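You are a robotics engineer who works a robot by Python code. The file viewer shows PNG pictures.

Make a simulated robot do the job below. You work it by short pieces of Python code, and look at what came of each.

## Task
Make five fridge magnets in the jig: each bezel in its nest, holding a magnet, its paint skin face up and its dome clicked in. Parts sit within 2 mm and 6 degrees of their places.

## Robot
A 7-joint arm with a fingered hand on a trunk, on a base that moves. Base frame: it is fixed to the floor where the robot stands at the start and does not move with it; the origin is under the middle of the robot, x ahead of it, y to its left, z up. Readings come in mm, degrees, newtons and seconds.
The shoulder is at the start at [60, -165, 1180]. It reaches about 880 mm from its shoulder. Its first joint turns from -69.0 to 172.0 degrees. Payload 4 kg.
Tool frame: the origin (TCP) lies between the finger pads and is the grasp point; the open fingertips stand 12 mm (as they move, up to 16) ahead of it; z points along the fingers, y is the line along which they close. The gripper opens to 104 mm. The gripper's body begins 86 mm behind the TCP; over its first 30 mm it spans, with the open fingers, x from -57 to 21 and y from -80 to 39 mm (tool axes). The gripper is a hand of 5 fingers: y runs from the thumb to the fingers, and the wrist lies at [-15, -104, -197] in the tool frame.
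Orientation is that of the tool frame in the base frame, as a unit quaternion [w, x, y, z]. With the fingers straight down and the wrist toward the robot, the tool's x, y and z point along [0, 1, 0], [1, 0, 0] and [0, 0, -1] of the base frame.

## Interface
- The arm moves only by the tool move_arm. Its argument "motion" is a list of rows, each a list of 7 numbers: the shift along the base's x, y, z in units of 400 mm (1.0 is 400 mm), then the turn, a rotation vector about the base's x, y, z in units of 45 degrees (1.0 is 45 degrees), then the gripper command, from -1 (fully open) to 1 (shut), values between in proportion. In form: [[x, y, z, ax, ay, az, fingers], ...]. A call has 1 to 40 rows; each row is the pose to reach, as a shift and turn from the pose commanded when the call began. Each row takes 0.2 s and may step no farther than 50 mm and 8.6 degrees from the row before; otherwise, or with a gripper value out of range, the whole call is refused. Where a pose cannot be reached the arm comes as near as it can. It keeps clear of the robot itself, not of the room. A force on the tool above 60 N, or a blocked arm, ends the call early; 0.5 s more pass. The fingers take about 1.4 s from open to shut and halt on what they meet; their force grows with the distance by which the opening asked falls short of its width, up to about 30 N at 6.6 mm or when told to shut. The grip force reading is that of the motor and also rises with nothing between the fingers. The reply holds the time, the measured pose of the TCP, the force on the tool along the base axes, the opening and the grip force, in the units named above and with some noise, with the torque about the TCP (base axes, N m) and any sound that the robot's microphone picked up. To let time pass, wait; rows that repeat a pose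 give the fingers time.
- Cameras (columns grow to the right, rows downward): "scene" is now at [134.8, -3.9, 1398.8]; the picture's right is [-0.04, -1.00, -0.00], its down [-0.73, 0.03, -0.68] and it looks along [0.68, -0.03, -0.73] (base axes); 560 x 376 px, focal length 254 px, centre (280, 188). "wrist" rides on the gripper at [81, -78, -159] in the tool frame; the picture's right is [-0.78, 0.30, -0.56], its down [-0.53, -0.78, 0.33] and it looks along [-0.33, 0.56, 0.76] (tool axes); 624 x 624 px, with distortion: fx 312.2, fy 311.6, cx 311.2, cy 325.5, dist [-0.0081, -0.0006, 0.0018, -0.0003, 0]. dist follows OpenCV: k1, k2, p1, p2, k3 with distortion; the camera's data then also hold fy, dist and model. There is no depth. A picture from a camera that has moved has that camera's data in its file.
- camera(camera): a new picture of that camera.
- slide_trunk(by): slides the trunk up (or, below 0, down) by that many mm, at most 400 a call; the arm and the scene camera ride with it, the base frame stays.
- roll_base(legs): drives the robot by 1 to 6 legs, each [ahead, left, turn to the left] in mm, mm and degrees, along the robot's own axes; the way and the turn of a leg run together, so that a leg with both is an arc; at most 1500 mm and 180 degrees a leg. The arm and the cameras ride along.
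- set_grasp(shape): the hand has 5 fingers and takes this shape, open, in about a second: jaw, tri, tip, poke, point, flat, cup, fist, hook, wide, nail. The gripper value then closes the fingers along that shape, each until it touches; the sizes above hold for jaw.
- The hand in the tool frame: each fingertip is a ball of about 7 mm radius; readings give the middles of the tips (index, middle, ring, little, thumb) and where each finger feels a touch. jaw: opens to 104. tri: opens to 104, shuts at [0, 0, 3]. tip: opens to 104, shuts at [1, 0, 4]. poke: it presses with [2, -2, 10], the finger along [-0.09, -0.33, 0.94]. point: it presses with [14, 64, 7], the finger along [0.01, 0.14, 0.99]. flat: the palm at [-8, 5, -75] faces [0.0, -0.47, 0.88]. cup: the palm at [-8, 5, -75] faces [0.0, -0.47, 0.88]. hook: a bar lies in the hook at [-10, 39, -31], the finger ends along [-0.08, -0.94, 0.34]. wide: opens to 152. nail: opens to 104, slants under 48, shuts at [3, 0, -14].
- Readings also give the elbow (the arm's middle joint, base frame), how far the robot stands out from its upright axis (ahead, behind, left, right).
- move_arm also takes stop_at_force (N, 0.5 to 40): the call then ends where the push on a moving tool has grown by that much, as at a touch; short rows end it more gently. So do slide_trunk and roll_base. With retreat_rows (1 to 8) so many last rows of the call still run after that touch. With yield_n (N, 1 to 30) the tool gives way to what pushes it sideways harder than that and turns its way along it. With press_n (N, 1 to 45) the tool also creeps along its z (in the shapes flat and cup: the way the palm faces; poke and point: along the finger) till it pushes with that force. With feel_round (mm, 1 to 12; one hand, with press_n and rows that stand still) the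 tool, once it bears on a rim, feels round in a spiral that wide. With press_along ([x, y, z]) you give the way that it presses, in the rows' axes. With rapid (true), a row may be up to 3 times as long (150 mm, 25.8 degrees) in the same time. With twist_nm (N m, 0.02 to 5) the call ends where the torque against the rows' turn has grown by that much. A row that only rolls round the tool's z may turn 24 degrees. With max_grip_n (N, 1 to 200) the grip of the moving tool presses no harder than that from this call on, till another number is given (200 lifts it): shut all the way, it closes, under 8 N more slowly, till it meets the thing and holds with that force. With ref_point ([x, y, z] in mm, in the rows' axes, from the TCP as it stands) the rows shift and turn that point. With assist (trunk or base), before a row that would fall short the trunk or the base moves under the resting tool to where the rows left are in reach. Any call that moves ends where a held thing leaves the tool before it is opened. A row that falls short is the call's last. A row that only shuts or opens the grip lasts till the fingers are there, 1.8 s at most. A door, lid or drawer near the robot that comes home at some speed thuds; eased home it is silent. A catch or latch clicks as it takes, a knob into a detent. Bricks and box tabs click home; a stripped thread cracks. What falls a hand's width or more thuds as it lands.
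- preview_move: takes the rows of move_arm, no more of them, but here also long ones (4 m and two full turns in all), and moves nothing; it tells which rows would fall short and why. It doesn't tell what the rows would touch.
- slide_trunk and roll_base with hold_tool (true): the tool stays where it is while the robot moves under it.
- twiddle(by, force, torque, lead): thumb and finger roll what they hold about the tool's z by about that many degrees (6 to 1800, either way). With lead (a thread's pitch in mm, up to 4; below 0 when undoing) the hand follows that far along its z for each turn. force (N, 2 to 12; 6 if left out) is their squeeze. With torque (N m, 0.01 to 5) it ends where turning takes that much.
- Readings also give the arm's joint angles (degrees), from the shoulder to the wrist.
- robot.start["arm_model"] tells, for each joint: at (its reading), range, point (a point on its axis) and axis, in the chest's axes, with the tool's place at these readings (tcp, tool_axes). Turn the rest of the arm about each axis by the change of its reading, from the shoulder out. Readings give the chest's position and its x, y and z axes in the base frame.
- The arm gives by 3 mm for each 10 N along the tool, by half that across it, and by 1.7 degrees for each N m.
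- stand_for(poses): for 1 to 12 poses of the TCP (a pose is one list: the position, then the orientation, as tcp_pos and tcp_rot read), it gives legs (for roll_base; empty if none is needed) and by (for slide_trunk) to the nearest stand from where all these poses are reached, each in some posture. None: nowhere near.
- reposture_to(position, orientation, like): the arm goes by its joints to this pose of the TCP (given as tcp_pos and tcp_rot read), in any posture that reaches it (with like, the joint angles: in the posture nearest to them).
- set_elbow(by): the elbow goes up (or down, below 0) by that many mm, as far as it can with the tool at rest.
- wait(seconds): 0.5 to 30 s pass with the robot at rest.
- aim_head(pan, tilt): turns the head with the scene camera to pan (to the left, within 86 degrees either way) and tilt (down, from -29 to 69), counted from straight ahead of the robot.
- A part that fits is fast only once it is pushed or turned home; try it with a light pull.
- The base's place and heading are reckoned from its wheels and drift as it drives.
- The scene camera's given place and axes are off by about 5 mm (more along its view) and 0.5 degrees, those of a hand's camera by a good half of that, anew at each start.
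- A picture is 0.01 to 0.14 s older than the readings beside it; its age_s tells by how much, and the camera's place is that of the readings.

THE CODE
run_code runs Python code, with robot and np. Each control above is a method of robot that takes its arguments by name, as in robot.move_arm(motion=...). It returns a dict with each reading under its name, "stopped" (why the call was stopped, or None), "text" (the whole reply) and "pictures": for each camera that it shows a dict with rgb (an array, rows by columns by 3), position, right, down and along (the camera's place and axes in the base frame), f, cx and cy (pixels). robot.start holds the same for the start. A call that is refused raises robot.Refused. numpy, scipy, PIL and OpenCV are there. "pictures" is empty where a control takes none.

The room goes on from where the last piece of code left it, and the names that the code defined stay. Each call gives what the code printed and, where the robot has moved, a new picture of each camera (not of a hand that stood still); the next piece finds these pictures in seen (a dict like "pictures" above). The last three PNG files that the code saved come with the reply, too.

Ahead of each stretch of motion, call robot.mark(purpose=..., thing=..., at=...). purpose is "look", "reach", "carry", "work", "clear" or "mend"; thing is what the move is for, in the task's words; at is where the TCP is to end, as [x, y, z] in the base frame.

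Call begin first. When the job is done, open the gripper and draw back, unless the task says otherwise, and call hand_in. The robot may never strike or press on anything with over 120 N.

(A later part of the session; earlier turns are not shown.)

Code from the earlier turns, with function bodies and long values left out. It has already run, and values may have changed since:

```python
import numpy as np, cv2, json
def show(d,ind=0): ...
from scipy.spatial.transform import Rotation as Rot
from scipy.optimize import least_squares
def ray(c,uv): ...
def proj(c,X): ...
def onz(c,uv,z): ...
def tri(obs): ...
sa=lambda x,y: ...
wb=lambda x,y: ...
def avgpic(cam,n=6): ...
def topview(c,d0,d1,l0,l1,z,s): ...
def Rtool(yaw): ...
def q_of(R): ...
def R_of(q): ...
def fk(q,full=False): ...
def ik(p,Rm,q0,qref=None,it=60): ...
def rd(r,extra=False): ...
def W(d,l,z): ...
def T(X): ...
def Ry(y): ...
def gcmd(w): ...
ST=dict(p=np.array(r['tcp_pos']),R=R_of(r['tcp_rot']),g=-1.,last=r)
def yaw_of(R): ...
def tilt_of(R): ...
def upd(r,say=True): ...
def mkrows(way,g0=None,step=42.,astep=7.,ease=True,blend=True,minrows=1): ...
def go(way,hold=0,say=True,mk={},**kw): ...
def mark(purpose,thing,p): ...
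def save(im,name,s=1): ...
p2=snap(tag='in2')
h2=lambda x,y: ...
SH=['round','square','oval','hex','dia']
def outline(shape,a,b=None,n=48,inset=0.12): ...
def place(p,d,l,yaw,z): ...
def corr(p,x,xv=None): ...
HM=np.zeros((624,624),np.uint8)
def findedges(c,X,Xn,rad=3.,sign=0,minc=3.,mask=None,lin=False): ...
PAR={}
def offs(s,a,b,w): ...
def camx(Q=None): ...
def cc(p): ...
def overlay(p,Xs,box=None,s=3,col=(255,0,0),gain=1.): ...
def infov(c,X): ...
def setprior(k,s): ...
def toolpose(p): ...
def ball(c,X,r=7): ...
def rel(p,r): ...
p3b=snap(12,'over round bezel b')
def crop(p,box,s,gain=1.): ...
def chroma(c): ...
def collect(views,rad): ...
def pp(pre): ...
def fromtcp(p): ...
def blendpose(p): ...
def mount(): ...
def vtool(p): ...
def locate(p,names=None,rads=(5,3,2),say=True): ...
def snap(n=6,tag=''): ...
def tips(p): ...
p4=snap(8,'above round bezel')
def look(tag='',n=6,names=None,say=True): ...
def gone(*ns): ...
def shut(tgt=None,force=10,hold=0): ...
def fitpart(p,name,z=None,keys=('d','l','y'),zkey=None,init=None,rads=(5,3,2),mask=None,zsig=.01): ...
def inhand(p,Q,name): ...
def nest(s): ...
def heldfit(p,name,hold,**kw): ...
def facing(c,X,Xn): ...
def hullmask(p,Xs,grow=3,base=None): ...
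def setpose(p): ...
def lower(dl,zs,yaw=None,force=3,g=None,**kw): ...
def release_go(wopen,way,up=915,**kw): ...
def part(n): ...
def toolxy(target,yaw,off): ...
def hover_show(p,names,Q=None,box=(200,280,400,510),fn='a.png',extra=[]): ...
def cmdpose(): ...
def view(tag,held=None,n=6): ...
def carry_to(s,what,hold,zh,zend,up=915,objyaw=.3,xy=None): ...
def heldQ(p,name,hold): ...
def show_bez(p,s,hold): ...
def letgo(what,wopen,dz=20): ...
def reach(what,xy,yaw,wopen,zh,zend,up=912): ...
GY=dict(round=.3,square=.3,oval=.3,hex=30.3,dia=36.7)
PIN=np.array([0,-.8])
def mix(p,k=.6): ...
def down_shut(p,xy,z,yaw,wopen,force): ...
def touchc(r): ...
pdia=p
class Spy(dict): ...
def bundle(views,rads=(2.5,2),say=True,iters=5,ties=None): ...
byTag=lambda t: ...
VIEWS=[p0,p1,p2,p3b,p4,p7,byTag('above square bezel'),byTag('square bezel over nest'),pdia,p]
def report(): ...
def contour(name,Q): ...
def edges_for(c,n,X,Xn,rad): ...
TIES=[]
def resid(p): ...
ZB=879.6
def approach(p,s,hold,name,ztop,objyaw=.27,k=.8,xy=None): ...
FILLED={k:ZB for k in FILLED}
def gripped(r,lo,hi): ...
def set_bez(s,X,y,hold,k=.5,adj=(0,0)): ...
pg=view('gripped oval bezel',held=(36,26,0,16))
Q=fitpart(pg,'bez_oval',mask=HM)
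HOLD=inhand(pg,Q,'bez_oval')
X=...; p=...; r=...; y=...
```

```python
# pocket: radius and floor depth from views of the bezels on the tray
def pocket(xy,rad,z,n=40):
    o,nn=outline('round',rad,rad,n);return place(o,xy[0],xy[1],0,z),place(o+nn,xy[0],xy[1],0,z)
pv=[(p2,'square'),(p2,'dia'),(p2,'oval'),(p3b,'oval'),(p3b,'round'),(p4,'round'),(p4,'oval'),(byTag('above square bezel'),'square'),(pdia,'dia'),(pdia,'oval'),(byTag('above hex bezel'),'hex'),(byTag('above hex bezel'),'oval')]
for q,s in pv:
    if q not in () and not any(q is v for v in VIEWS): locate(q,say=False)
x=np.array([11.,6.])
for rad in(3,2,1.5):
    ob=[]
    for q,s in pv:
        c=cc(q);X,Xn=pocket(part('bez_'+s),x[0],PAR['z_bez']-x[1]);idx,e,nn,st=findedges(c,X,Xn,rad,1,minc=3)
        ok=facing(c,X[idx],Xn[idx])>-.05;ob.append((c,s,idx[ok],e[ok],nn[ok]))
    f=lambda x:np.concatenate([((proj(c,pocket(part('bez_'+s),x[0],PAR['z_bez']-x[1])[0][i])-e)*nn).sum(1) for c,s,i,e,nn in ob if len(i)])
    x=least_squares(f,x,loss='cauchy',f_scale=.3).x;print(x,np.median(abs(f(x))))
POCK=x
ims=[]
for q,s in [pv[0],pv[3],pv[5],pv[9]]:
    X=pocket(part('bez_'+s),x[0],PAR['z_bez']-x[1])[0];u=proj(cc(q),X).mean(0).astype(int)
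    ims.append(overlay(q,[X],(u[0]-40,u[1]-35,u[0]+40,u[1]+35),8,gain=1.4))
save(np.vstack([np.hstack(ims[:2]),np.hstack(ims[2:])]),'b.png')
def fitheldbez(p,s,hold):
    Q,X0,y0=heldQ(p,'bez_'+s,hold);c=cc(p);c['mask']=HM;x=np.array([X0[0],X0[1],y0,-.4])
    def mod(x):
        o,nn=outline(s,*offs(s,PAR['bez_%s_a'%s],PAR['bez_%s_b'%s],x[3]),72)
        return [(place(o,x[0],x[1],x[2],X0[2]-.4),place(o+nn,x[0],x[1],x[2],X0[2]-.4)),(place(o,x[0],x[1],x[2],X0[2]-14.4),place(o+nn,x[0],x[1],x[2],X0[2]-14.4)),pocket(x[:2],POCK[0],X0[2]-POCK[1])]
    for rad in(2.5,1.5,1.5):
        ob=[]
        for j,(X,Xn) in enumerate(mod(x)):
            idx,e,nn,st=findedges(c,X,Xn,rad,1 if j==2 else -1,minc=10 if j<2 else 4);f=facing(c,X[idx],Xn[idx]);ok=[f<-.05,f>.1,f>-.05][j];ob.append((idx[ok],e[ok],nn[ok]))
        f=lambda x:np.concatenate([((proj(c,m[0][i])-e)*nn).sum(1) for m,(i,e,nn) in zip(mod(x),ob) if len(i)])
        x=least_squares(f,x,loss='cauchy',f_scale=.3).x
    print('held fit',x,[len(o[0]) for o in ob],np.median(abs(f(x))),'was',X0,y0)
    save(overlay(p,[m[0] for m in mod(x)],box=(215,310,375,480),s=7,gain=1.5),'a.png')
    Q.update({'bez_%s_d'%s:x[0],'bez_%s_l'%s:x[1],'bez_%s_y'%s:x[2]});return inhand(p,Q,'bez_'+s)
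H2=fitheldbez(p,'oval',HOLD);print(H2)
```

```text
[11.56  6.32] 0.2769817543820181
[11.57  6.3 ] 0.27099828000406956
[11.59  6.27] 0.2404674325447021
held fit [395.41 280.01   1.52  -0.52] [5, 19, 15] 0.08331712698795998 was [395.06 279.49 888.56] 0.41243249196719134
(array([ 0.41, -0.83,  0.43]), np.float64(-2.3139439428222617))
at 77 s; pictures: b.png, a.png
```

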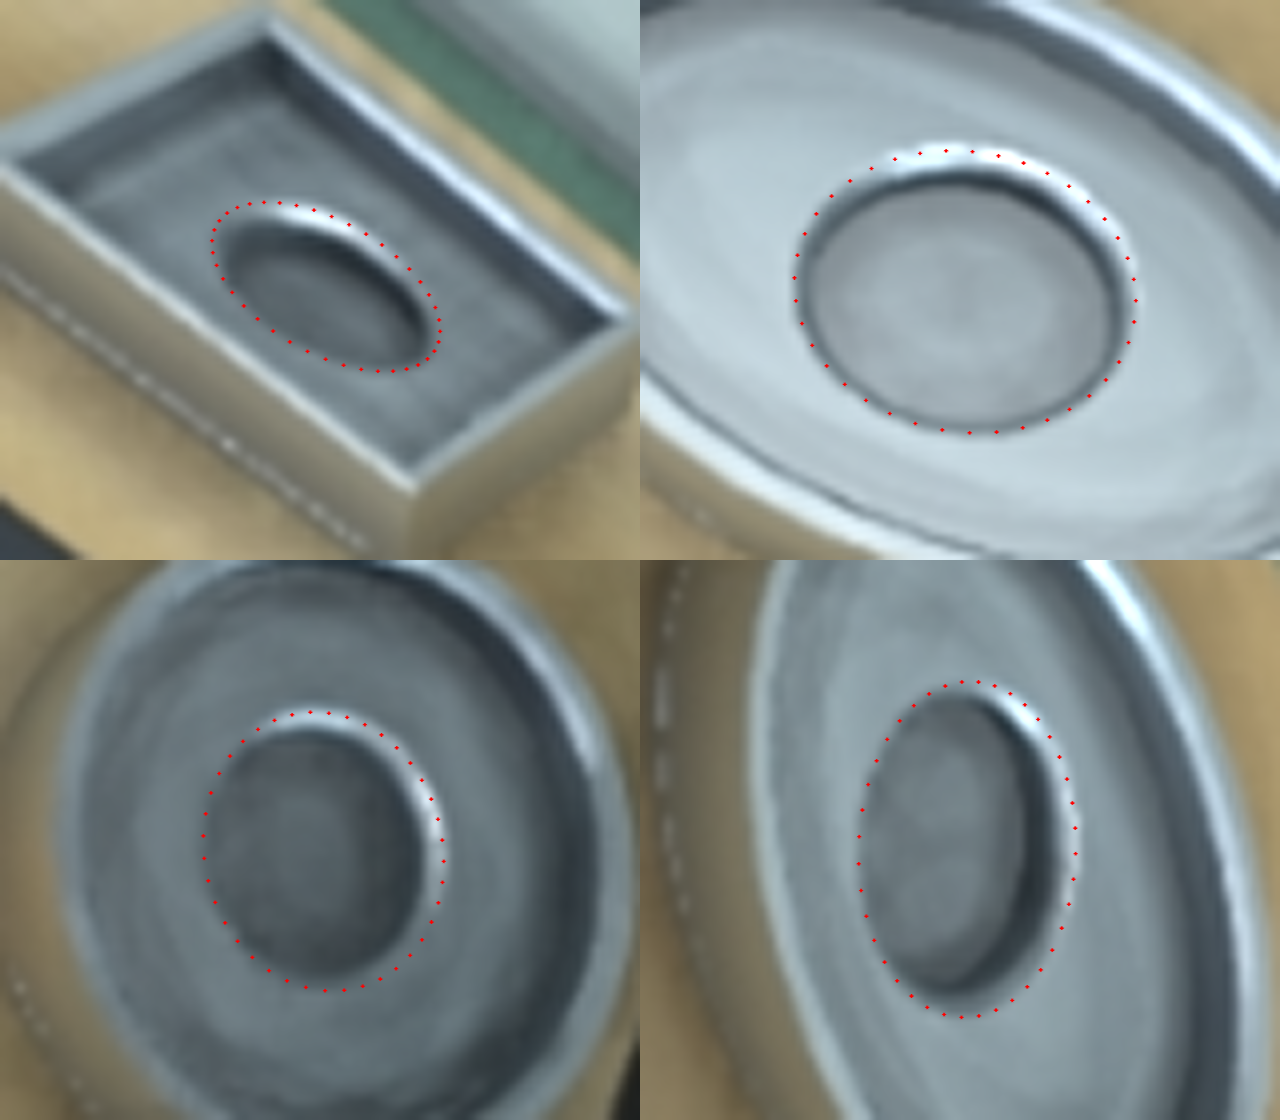

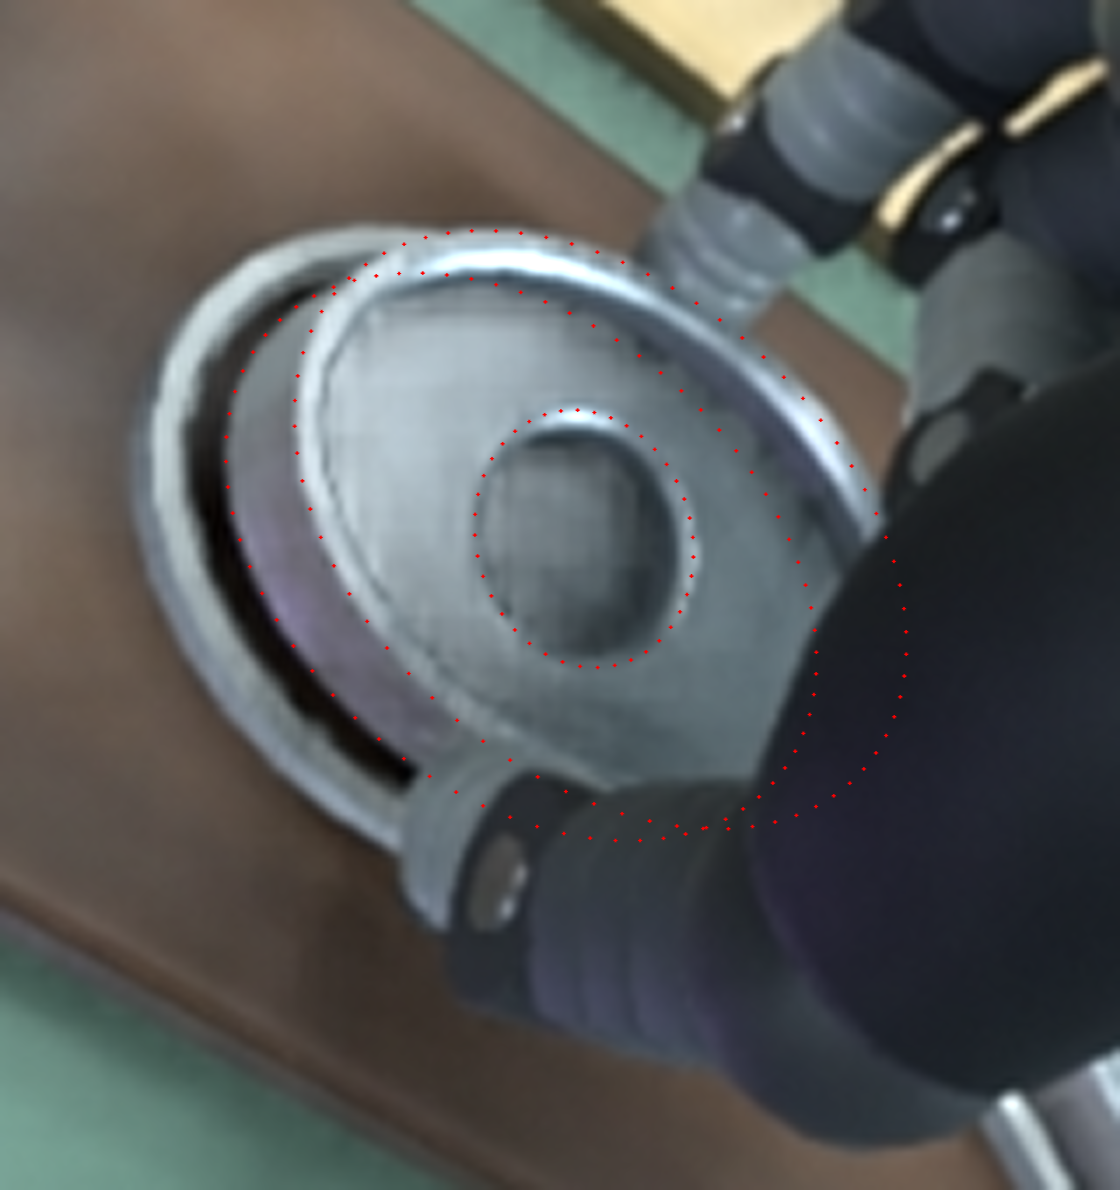

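```python
VIEWS.append(p);HOLD=H2
Q,X,y=heldQ(p,'bez_oval',HOLD);setpose(p)
here=T(ST['p']);d=(nest('oval')-X[:2])*.45;zc=ZB+HOLD[0][2]
zs=[z for z in [zc+8,zc+5.5,*np.arange(zc+4.3,zc-3,-1.1)] if z<here[2]-.5]
r=lower(here[:2]+d,zs,yaw=Rot.from_euler('z',-1.2,degrees=True)*ST['R'] if False else yaw_of(ST['R'])-1.2,force=4)
p=view('oval bezel lowered',held=(36,26,0,16));X,y=show_bez(p,'oval',HOLD)
```

```text
t 79.1 stop: stopped in row 9: the force on the tool changed by as much as was asked; the commanded pose now lies on the row's line, as far along as the tool got | tcp [398.02 281.39 880.3 ] yaw 2.71 tilt [0.12 0.2 ] F [-0.24 -0.67  1.5 ] w 41.3 g 10.3 tips [0.1, 27.1, 3.7] [0.1, -30.1, 3.3]
   >> touch: [[0.3, 22.3, 4.2], -, -, -, [0.4, -23.9, 2.8]]
   >> joints allow a turn about the tool's z of: [80.0, -70.0]
   >> stopped in row 9: the force on the tool changed by as much as was asked; the commanded pose now lies on the row's line, as far along as the tool got
seen tool [396.98 280.88 879.46] yaw 2.75 tilt [0.09 0.18] n 518 med 0.15 xv [ 0.03 -0.   -0.05 -0.22  0.49 -0.16]
   seen-cmd [-0.97 -0.06  0.76] reading-cmd [0.08 0.45 1.6 ]
held at [396.13 281.24 879.03] yaw 0.44 nest [396.13 280.5 ] off [-0.    0.75]
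at 79 s; pictures: scene, wrist, a.png
```

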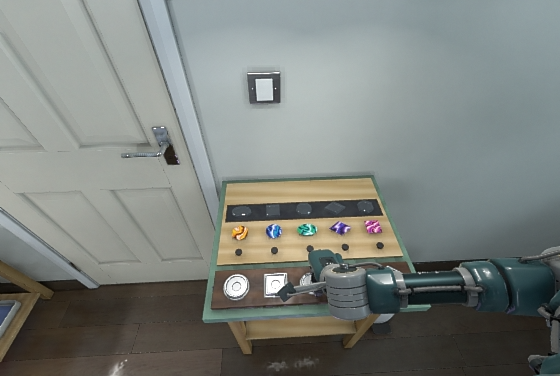

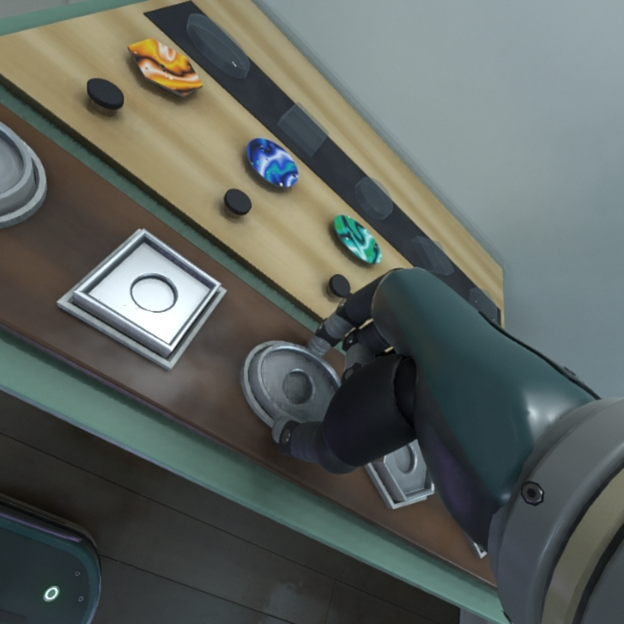

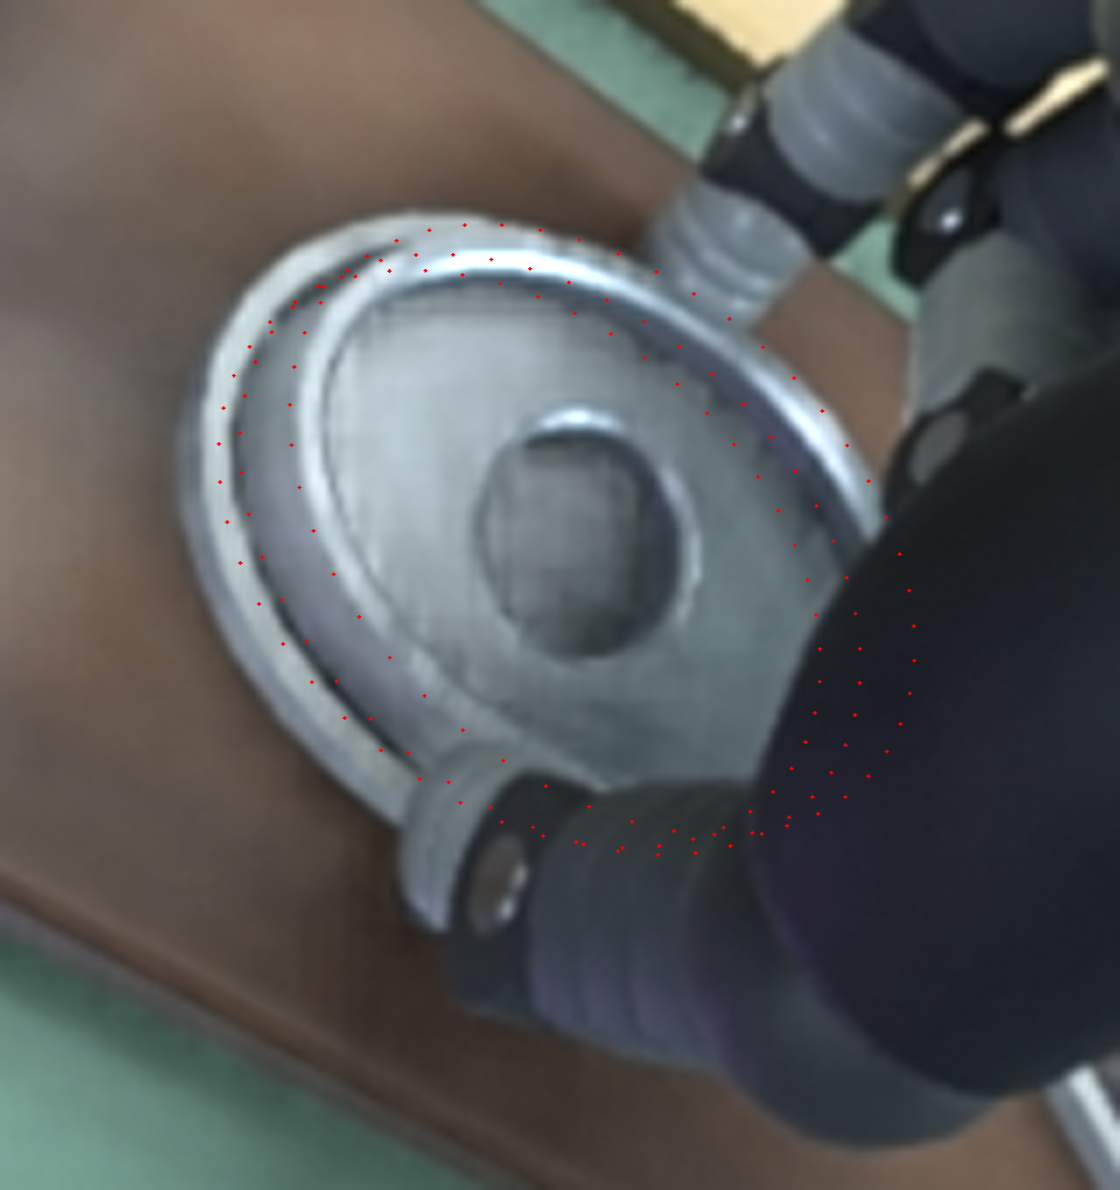

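```python
r=letgo('oval bezel',58);FILLED['oval']=ZB
MY=dict(round=.3,square=38.,oval=45.,hex=.3,dia=.3)
PINM=np.array([0,-.5])
b=toolxy(part('mag2'),MY['oval'],PINM)
r=reach('magnet for the oval bezel',b,MY['oval'],33,889,875,up=903)
p=view('above mag2');Q=fitpart(p,'mag2',keys=('d','l'));hover_show(p,['mag2'],Q,fn='b.png');print(b,r['joint angles'])
```

```text
t 81.1 stop: None | tcp [397.43 282.88 899.1 ] yaw 2.71 tilt [0.12 0.2 ] F [-0.53  0.19 -0.2 ] w 58.6 g 0.0 tips [-0.1, 36.2, 3.8] [0.3, -37.9, 4.2]
   >> joints allow a turn about the tool's z of: [80.0, -60.0]
t 83.1 stop: None | tcp [493.9  281.91 888.6 ] yaw 45.09 tilt [ 0.23 -0.04] F [-0.25 -1.34 -0.3 ] w 34.5 g 0.1 tips [0.6, 22.8, 4.3] [0.7, -23.3, 2.8]
   >> joints allow a turn about the tool's z of: [150.0, -10.0]
seen tool [493.62 281.57 887.76] yaw 45.04 tilt [ 0.19 -0.03] n 513 med 0.14 xv [-0.05 -0.01 -0.01 -0.35  0.1   0.15]
   seen-cmd [-0.48  0.7  -0.8 ] reading-cmd [-0.21  1.03  0.05]
mag2 fit [493.35 281.07 871.13] n 14 med 0.07
[493.68 281.33] [78.8, 52.7, -111.9, 108.9, 51.3, -29.3, 31.1]
at 83 s; pictures: scene, wrist, b.png
```

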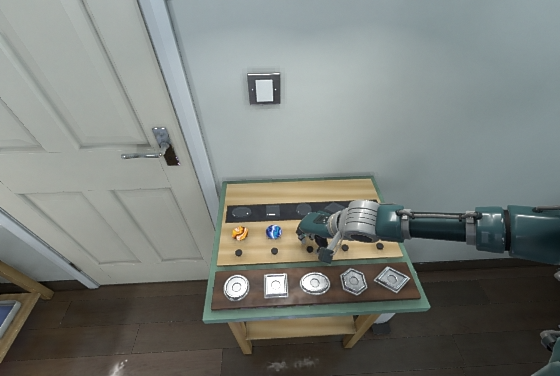

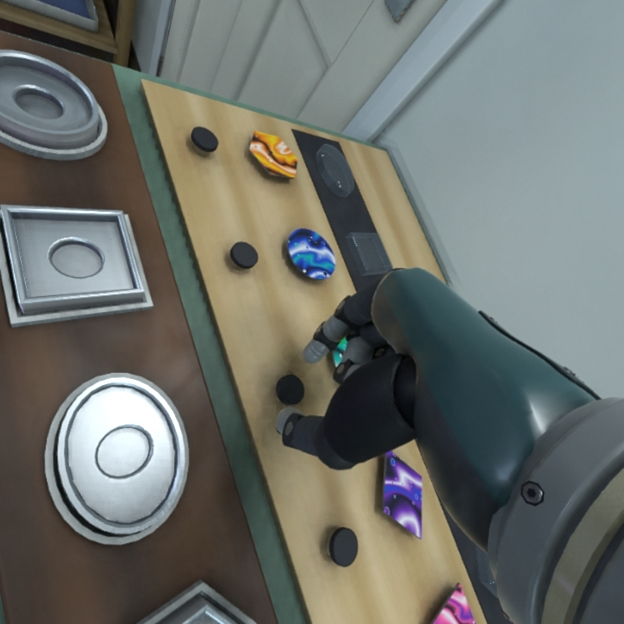

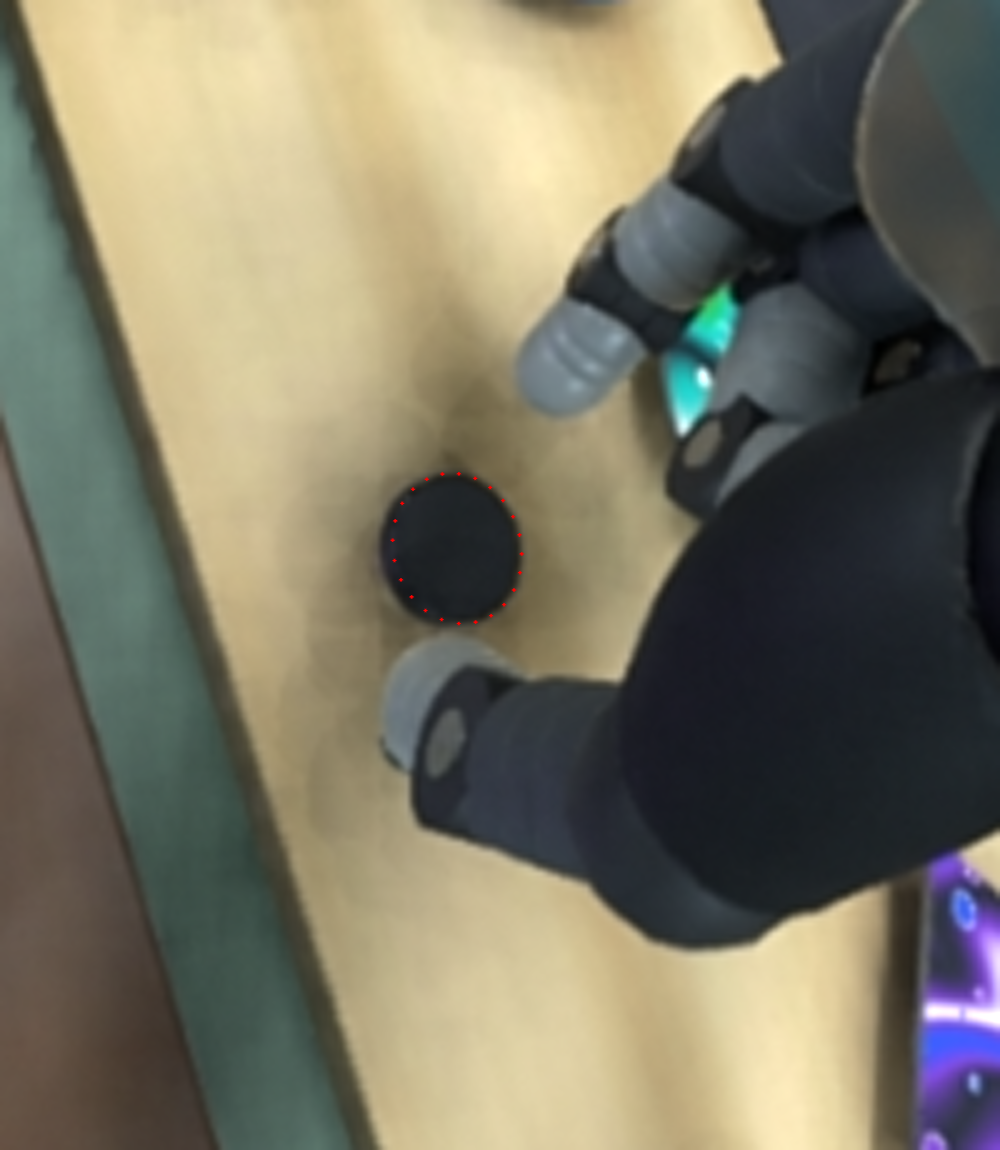

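```python
VIEWS.append(p)
sd=bundle(VIEWS,rads=(2,1.5),ties=TIES,say=False);pp(('c','z_','h_','yaw','nw','r_'));print([nest(s) for s in SH])
SEAT={s:np.r_[nest(s),PAR['yawT']] for s in SH}
ZB=PAR['z_nb']+PAR['z_bez']-PAR['z_tray'];print('ZB',ZB)
def seatmodel(s,x,zb=None):
    zb=ZB if zb is None else zb
    o,nn=outline(s,*offs(s,PAR['dome_%s_a'%s],PAR['dome_%s_b'%s],3.5),48)
    return [(place(o,*x,zb-.3),place(o+nn,*x,zb-.3)),pocket(x[:2],POCK[0],zb-POCK[1])]
def fitseat(s,views,pocketonly=False):
    x=SEAT[s].copy()
    for rad in(2,1.5):
        ob=[]
        for q in views:
            c=cc(q);c['mask']=q.get('mask2',HM)
            for j,(X,Xn) in enumerate(seatmodel(s,x)):
                if j==0: continue
                idx,e,nn,st=findedges(c,X,Xn,rad,1,minc=4);f=facing(c,X[idx],Xn[idx]);ok=(f>-.05)&infov(c,X[idx])
                if ok.sum(): ob.append((c,j,idx[ok],e[ok],nn[ok]))
        if not ob: return None
        f=lambda v:np.concatenate([((proj(c,seatmodel(s,np.r_[v,x[2]])[j][0][i])-e)*nn).sum(1) for c,j,i,e,nn in ob])
        x[:2]=least_squares(f,x[:2],loss='cauchy',f_scale=.3).x
    print(s,[q['tag'] for q in views],'off',x[:2]-nest(s),len(f(x[:2])),'%.2f'%np.median(abs(f(x[:2]))));return x
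for s,tags in dict(round=['square bezel over nest','square bezel lowered','above mag2'],square=['hex bezel over nest','oval bezel over nest','oval bezel lowered','above mag2'],oval=['above mag2'],dia=['hex bezel over nest','hex bezel lowered']).items():
    for t in tags: locate(byTag(t),say=False,rads=(2,1.5));fitseat(s,[byTag(t)])
    SEAT[s]=fitseat(s,[byTag(t) for t in tags])
save(overlay(p,[m[0] for s in('oval','square') for m in seatmodel(s,SEAT[s])],(0,190,220,560),3.6),'a.png')
q=byTag('dia bezel over nest');X=contour('mag2',PAR)[0];Y=contour('skin_oval',PAR)[0]
save(overlay(q,[X,X-[0,0,4],Y,Y-[0,0,2]],(250,115,350,190),12,gain=1.3),'b.png')
```

```text
c0=-0.06(0.04) c1=-0.18(0.04) c2=-0.21(0.04) c3=0.83(0.27) c4=-0.30(0.27) c5=-0.08(0.28) yawT=0.26(0.05) z_nest=869.30(0.36) z_skin=869.12(0.35) z_mag=871.39(0.36) z_tray=858.96(0.36) z_mat=860.22(0.35) r_mag=9.81(0.06) nw=3.78(0.08) z_bez=873.65(0.36) h_dome=9.62(0.09) z_jig=862.95(5.00) z_nb=864.66(0.35)
[array([395.36, 480.55]), array([395.79, 380.56]), array([396.24, 280.56]), array([396.68, 180.55]), array([397.14,  80.56])]
ZB 879.3593213506081
round ['square bezel over nest'] off [-0.77 -0.62] 20 0.09
round ['square bezel lowered'] off [-0.79 -0.63] 19 0.14
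round ['above mag2'] off [-0.27 -0.89] 19 0.14
round ['square bezel over nest', 'square bezel lowered', 'above mag2'] off [-0.77 -0.66] 58 0.18
square ['hex bezel over nest'] off [-0.22 -0.54] 19 0.12
square ['oval bezel over nest'] off [-0.38  0.22] 20 0.08
square ['oval bezel lowered'] off [-0.41  0.21] 20 0.08
square ['above mag2'] off [ 0.22 -0.07] 20 0.12
square ['hex bezel over nest', 'oval bezel over nest', 'oval bezel lowered', 'above mag2'] off [-0.36  0.17] 76 0.22
oval ['above mag2'] off [0.36 0.4 ] 18 0.07
oval ['above mag2'] off [0.36 0.4 ] 18 0.07
dia ['hex bezel over nest'] off [-0.86  0.93] 17 0.09
dia ['hex bezel lowered'] off [-0.93  1.02] 17 0.12
dia ['hex bezel over nest', 'hex bezel lowered'] off [-0.89  0.97] 34 0.13
at 83 s; pictures: a.png, b.png
```

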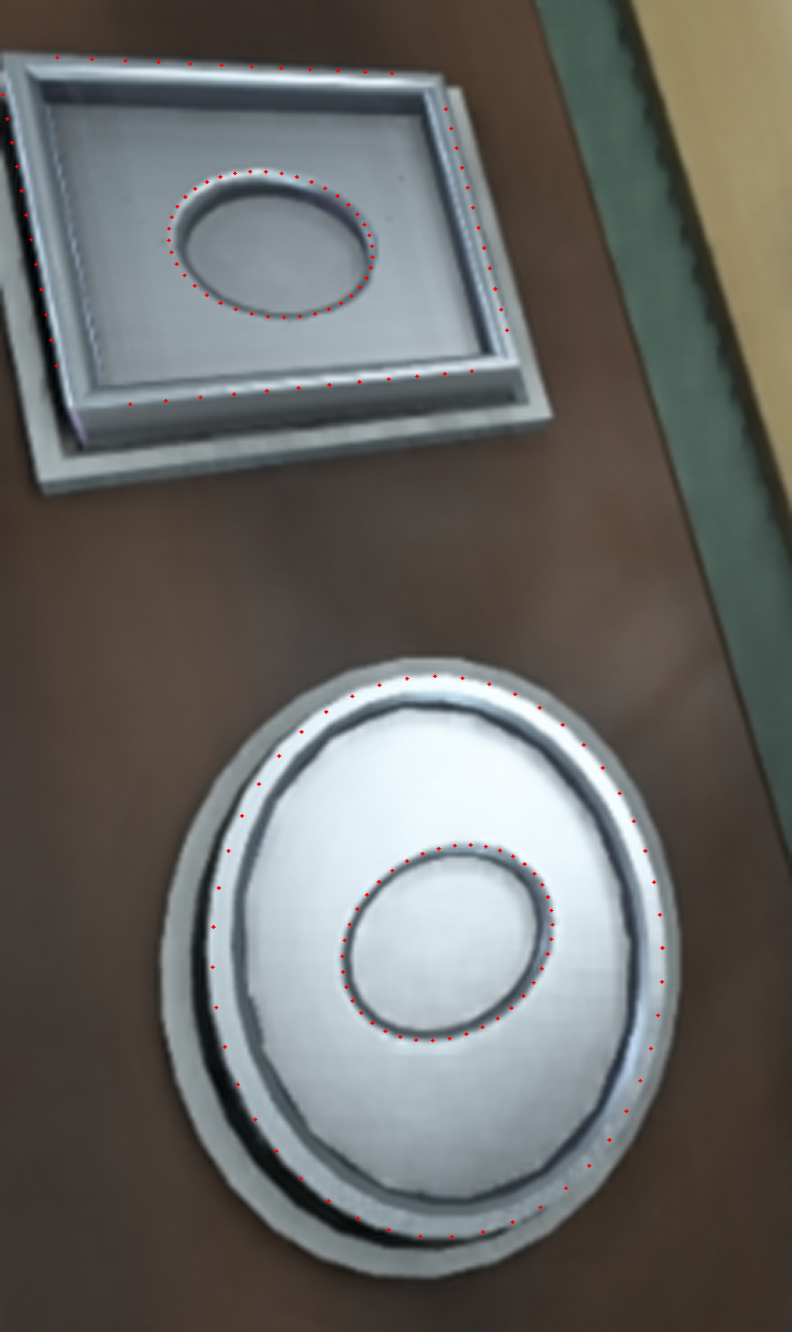

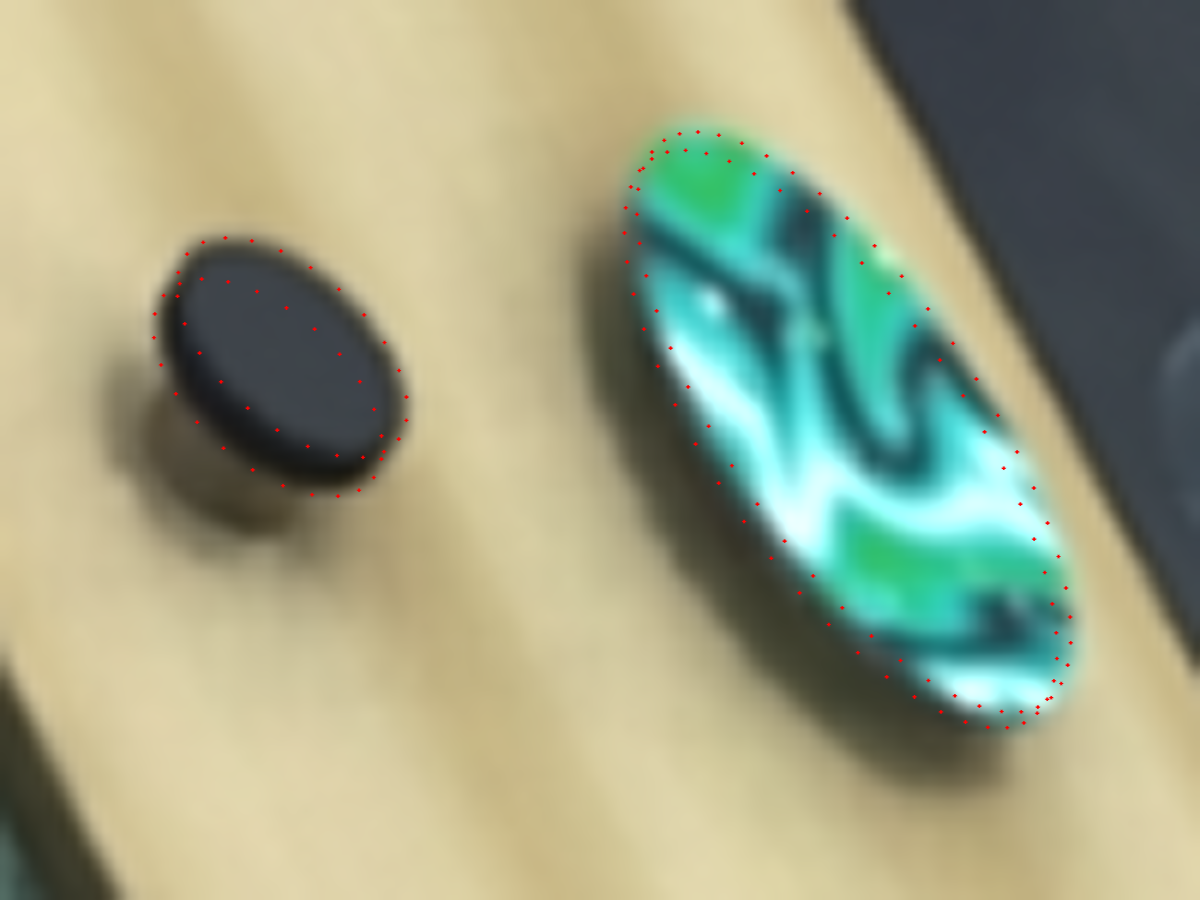

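```python
locate(p,rads=(2,1.5))
r=down_shut(p,toolxy(part('mag2'),45,PINM),874.2,45,28,5)
gone('mag2')
pg=view('gripped mag2',held=(14,14,0,12));Q=fitpart(pg,'mag2',keys=('d','l'),mask=np.zeros_like(HM));HOLD=inhand(pg,Q,'mag2');print(HOLD)
X=contour('mag2',Q)[0]
save(overlay(pg,[X,X-[0,0,4]],box=(260,335,340,435),s=11,gain=1.5),'a.png')
```

```text
seen tool [493.59 281.57 887.94] yaw 45.03 tilt [ 0.18 -0.02] n 509 med 0.12 xv [-0.05 -0.02  0.01 -0.22  0.05 -0.01]
t 85.4 stop: None | tcp [494.2  281.28 873.5 ] yaw 44.93 tilt [-0.09  0.13] F [-0.45 -0.21 -1.  ] w 16.7 g 4.9 tips [-0.4, 15.1, 4.2] [-0.5, -14.7, 3.0]
   >> mean force: [0.15, -0.08, -0.09]
   >> touch: [[-0.6, 10.3, 3.2], -, -, -, [-0.3, -9.3, 3.1]]
   >> joints allow a turn about the tool's z of: [150.0, -10.0]
seen tool [494.09 281.22 873.76] yaw 44.99 tilt [-0.15  0.1 ] n 464 med 0.14 xv [-0.04 -0.05  0.01  0.34 -0.35  0.19]
   seen-cmd [ 0.83 -0.55 -0.74] reading-cmd [ 0.94 -0.49 -1.  ]
mag2 fit [494.   281.66 871.39] n 11 med 0.10
(array([0.37, 0.25, 2.37]), np.float64(-44.99075767643127))
at 85 s; pictures: scene, wrist, a.png
```

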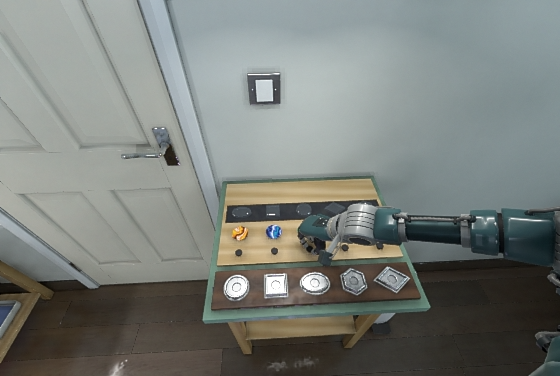

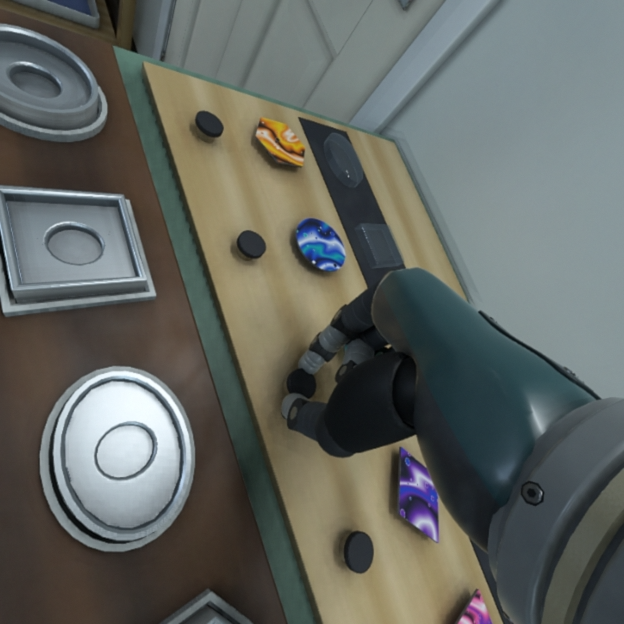

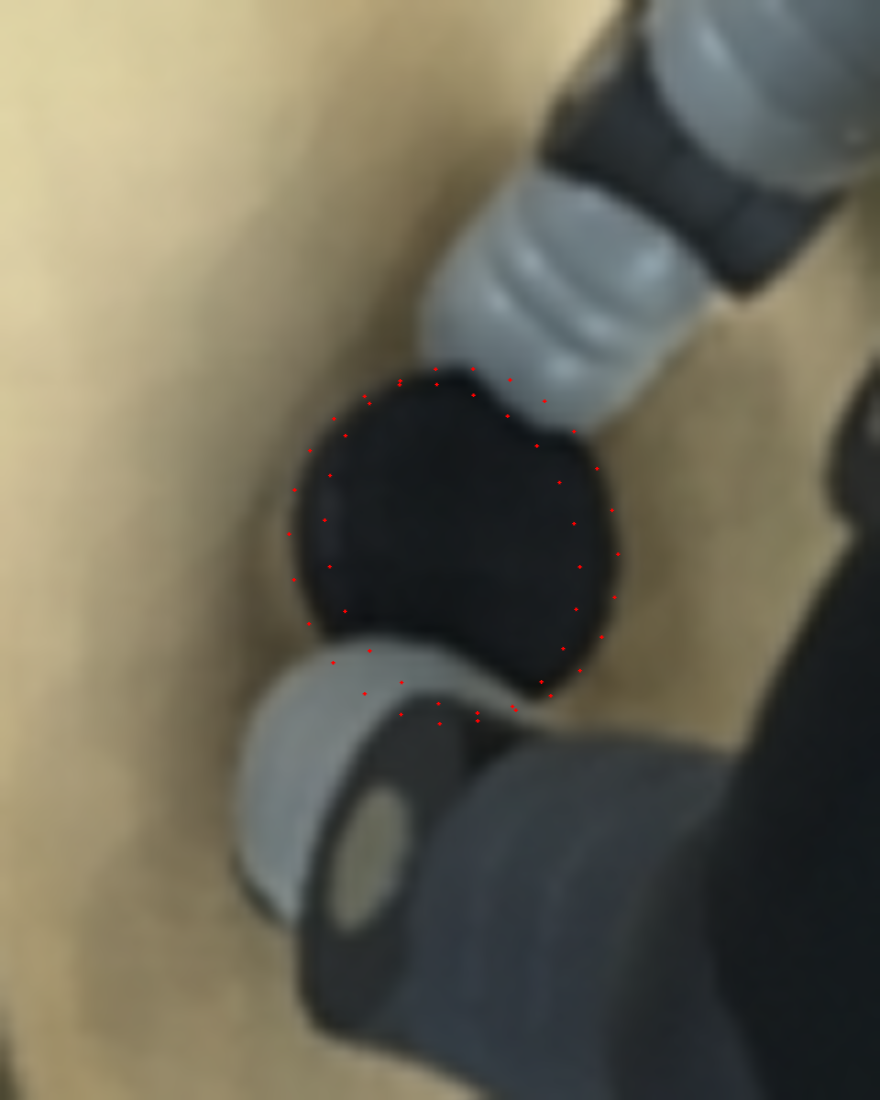

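```python
def tipmask(p,grow=1.2):
    m=np.zeros_like(HM);c=cc(p);t,Rm=vtool(p);f=np.array(p['r']['fingertips'])
    for i,rad,sg in((0,7,1),(4,8,-1)):
        a=t+Rm@f[i];b=t+Rm@(f[i]+[0,sg*4,-22]);m=hullmask(p,[ball(c,a,rad+grow),ball(c,b,rad+1.5+grow)],0,m)
    return m|(HM&(np.arange(624)[None,:]>323).astype(np.uint8))
def fitmag(p,hold,fn='a.png',extra=[],zfree=False):
    t,Rm=vtool(p);x=T(t+Rm@hold[0]);x0=x.copy();c=cc(p);c['mask']=tipmask(p)
    mod=lambda x:[pocket(x[:2],9.85,x[2],48),pocket(x[:2],9.85,x[2]-3.8,48)]
    for rad in(3,2,1.5):
        ob=[]
        for j,(X,Xn) in enumerate(mod(x)):
            idx,e,nn,st=findedges(c,X,Xn,rad,1,minc=4);f=facing(c,X[idx],Xn[idx]);ok=[f<0,f>0][j];ob.append((idx[ok],e[ok],nn[ok]))
        f=lambda v:np.concatenate([((proj(c,m[0][i])-e)*nn).sum(1) for m,(i,e,nn) in zip(mod(np.r_[v,x[2]]),ob) if len(i)])
        x[:2]=least_squares(f,x[:2],loss='cauchy',f_scale=.3).x
    h=Rm.T@(W(*x)-t);print('magnet at',x,'moved',x-x0,[len(o[0]) for o in ob],'med %.2f'%np.median(abs(f(x[:2]))),'hold',h)
    save(overlay(p,[m[0] for m in mod(x)]+extra,box=(245,325,355,445),s=9,gain=1.5),fn);return (h,hold[1]),x
HOLD,X=fitmag(pg,HOLD,'b.png')
HOLD=(HOLD[0],-45+.3)
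r=carry_to('oval','magnet',HOLD,893,888,up=903,xy=SEAT['oval'][:2])
p=view('mag2 over oval',held=(14,14,0,12))
HOLD,X=fitmag(p,HOLD,extra=[seatmodel('oval',SEAT['oval'])[1][0]]);print('off',X[:2]-SEAT['oval'][:2])
```

```text
magnet at [494.17 281.62 871.39] moved [ 0.17 -0.04  0.  ] [6, 13] med 0.06 hold [0.22 0.34 2.37]
t 87.0 stop: None | tcp [396.11 279.82 893.6 ] yaw 44.93 tilt [-0.09  0.13] F [-0.85  0.15  0.3 ] w 16.6 g 4.9 tips [-0.4, 15.1, 4.2] [-0.5, -14.7, 3.0]
   >> touch: [[0.1, 10.1, 3.6], -, -, -, [-0.2, -9.0, 3.4]]
   >> joints allow a turn about the tool's z of: [130.0, -20.0]
seen tool [396.76 279.6  892.94] yaw 44.95 tilt [-0.08  0.07] n 382 med 0.11 xv [ 0.    0.05 -0.04  0.    0.44  0.25]
   seen-cmd [ 0.24 -0.92 -0.16] reading-cmd [-0.41 -0.69  0.5 ]
magnet at [396.99 280.02 890.57] moved [0.15 0.02 0.  ] [4, 8] med 0.16 hold [0.13 0.46 2.37]
off [ 0.38 -0.94]
at 87 s; pictures: scene, wrist, b.png, a.png
```

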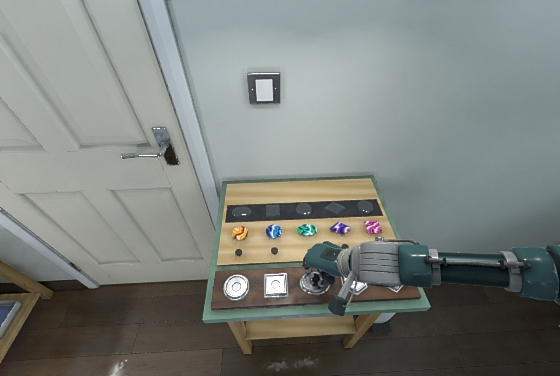

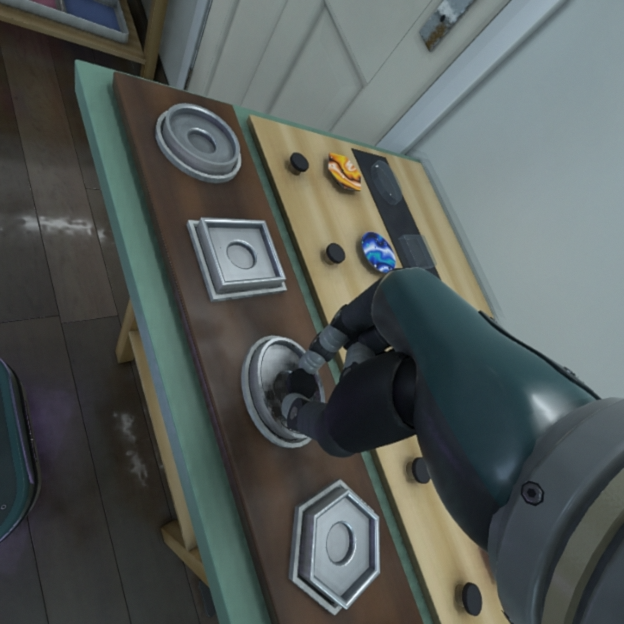

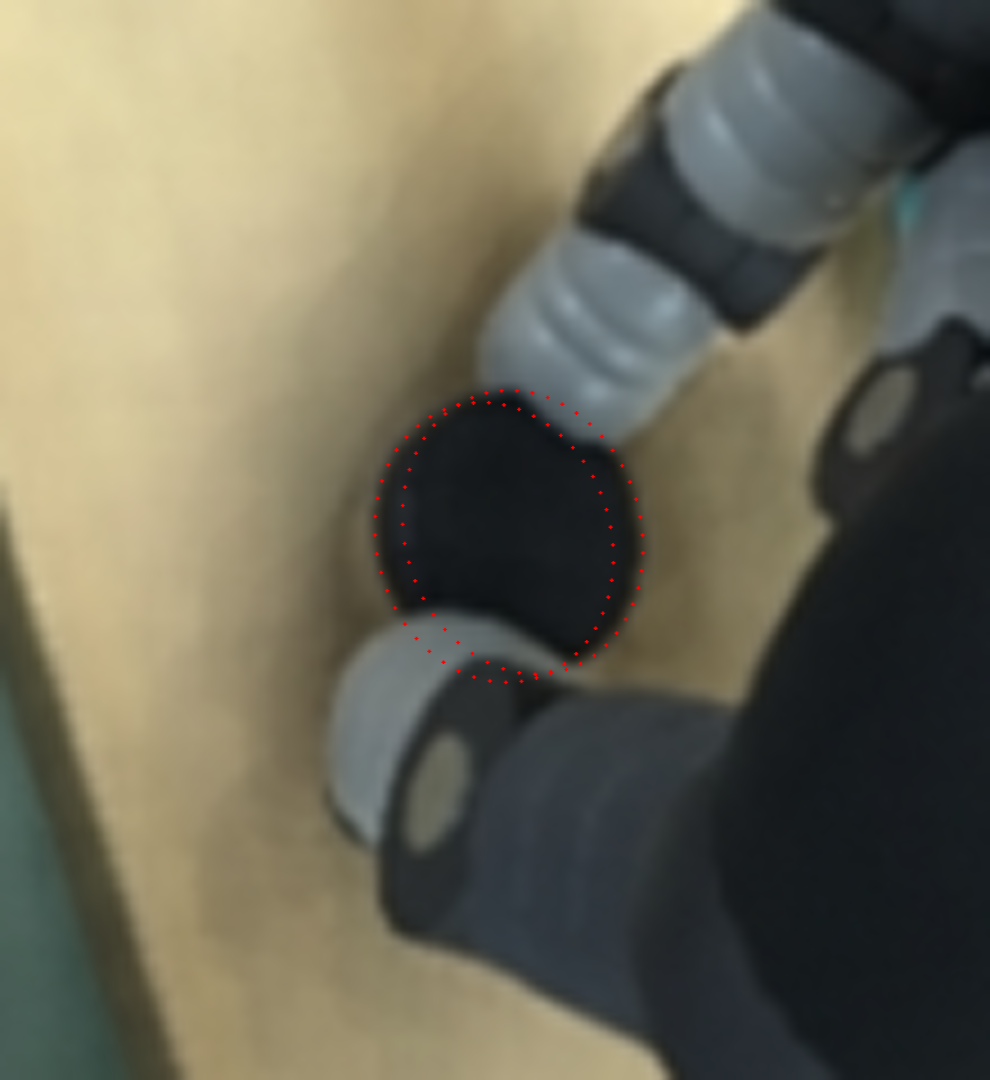

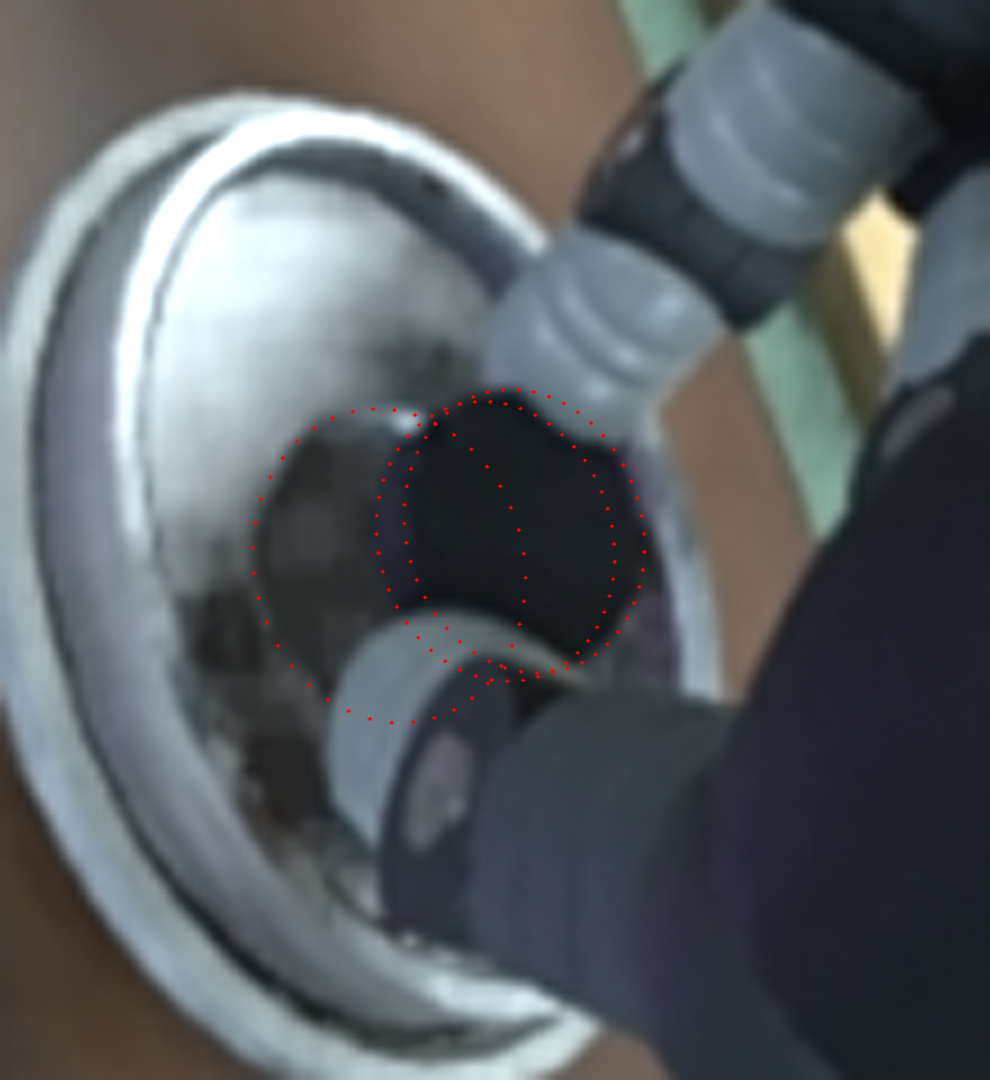

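```python
VIEWS.append(p)
here=T(ST['p']);d=(SEAT['oval'][:2]-X[:2])*.6
r=lower(here[:2]+d,[891,889,887.6,886.5,886.5],force=2.5)
p=view('mag2 low',held=(14,14,0,12))
H_,X=fitmag(p,HOLD,extra=[seatmodel('oval',SEAT['oval'])[1][0]]);print('off',X[:2]-SEAT['oval'][:2],'by hold',T(ST['p']+ST['R'].as_matrix()@HOLD[0])[:2]-SEAT['oval'][:2])
```

```text
t 88.1 stop: None | tcp [396.47 281.87 887.  ] yaw 45.09 tilt [-0.07  0.25] F [ 0.42 -1.35 -0.2 ] w 16.6 g 4.9 tips [-0.4, 15.1, 4.2] [-0.5, -14.7, 3.0]
   >> touch: [[0.6, 10.8, 4.0], -, -, -, [-1.1, -8.2, 2.7]]
   >> joints allow a turn about the tool's z of: [130.0, -20.0]
seen tool [396.9  281.68 887.02] yaw 45.02 tilt [-0.1  0.1] n 375 med 0.10 xv [-0.06 -0.   -0.01 -0.07 -0.77 -0.45]
   seen-cmd [0.64 0.63 0.32] reading-cmd [0.21 0.82 0.3 ]
magnet at [396.85 282.07 884.65] moved [-0.28 -0.03  0.  ] [6, 7] med 0.09 hold [0.31 0.24 2.37]
off [0.24 1.11] by hold [0.53 1.14]
at 88 s; pictures: scene, wrist, a.png
```

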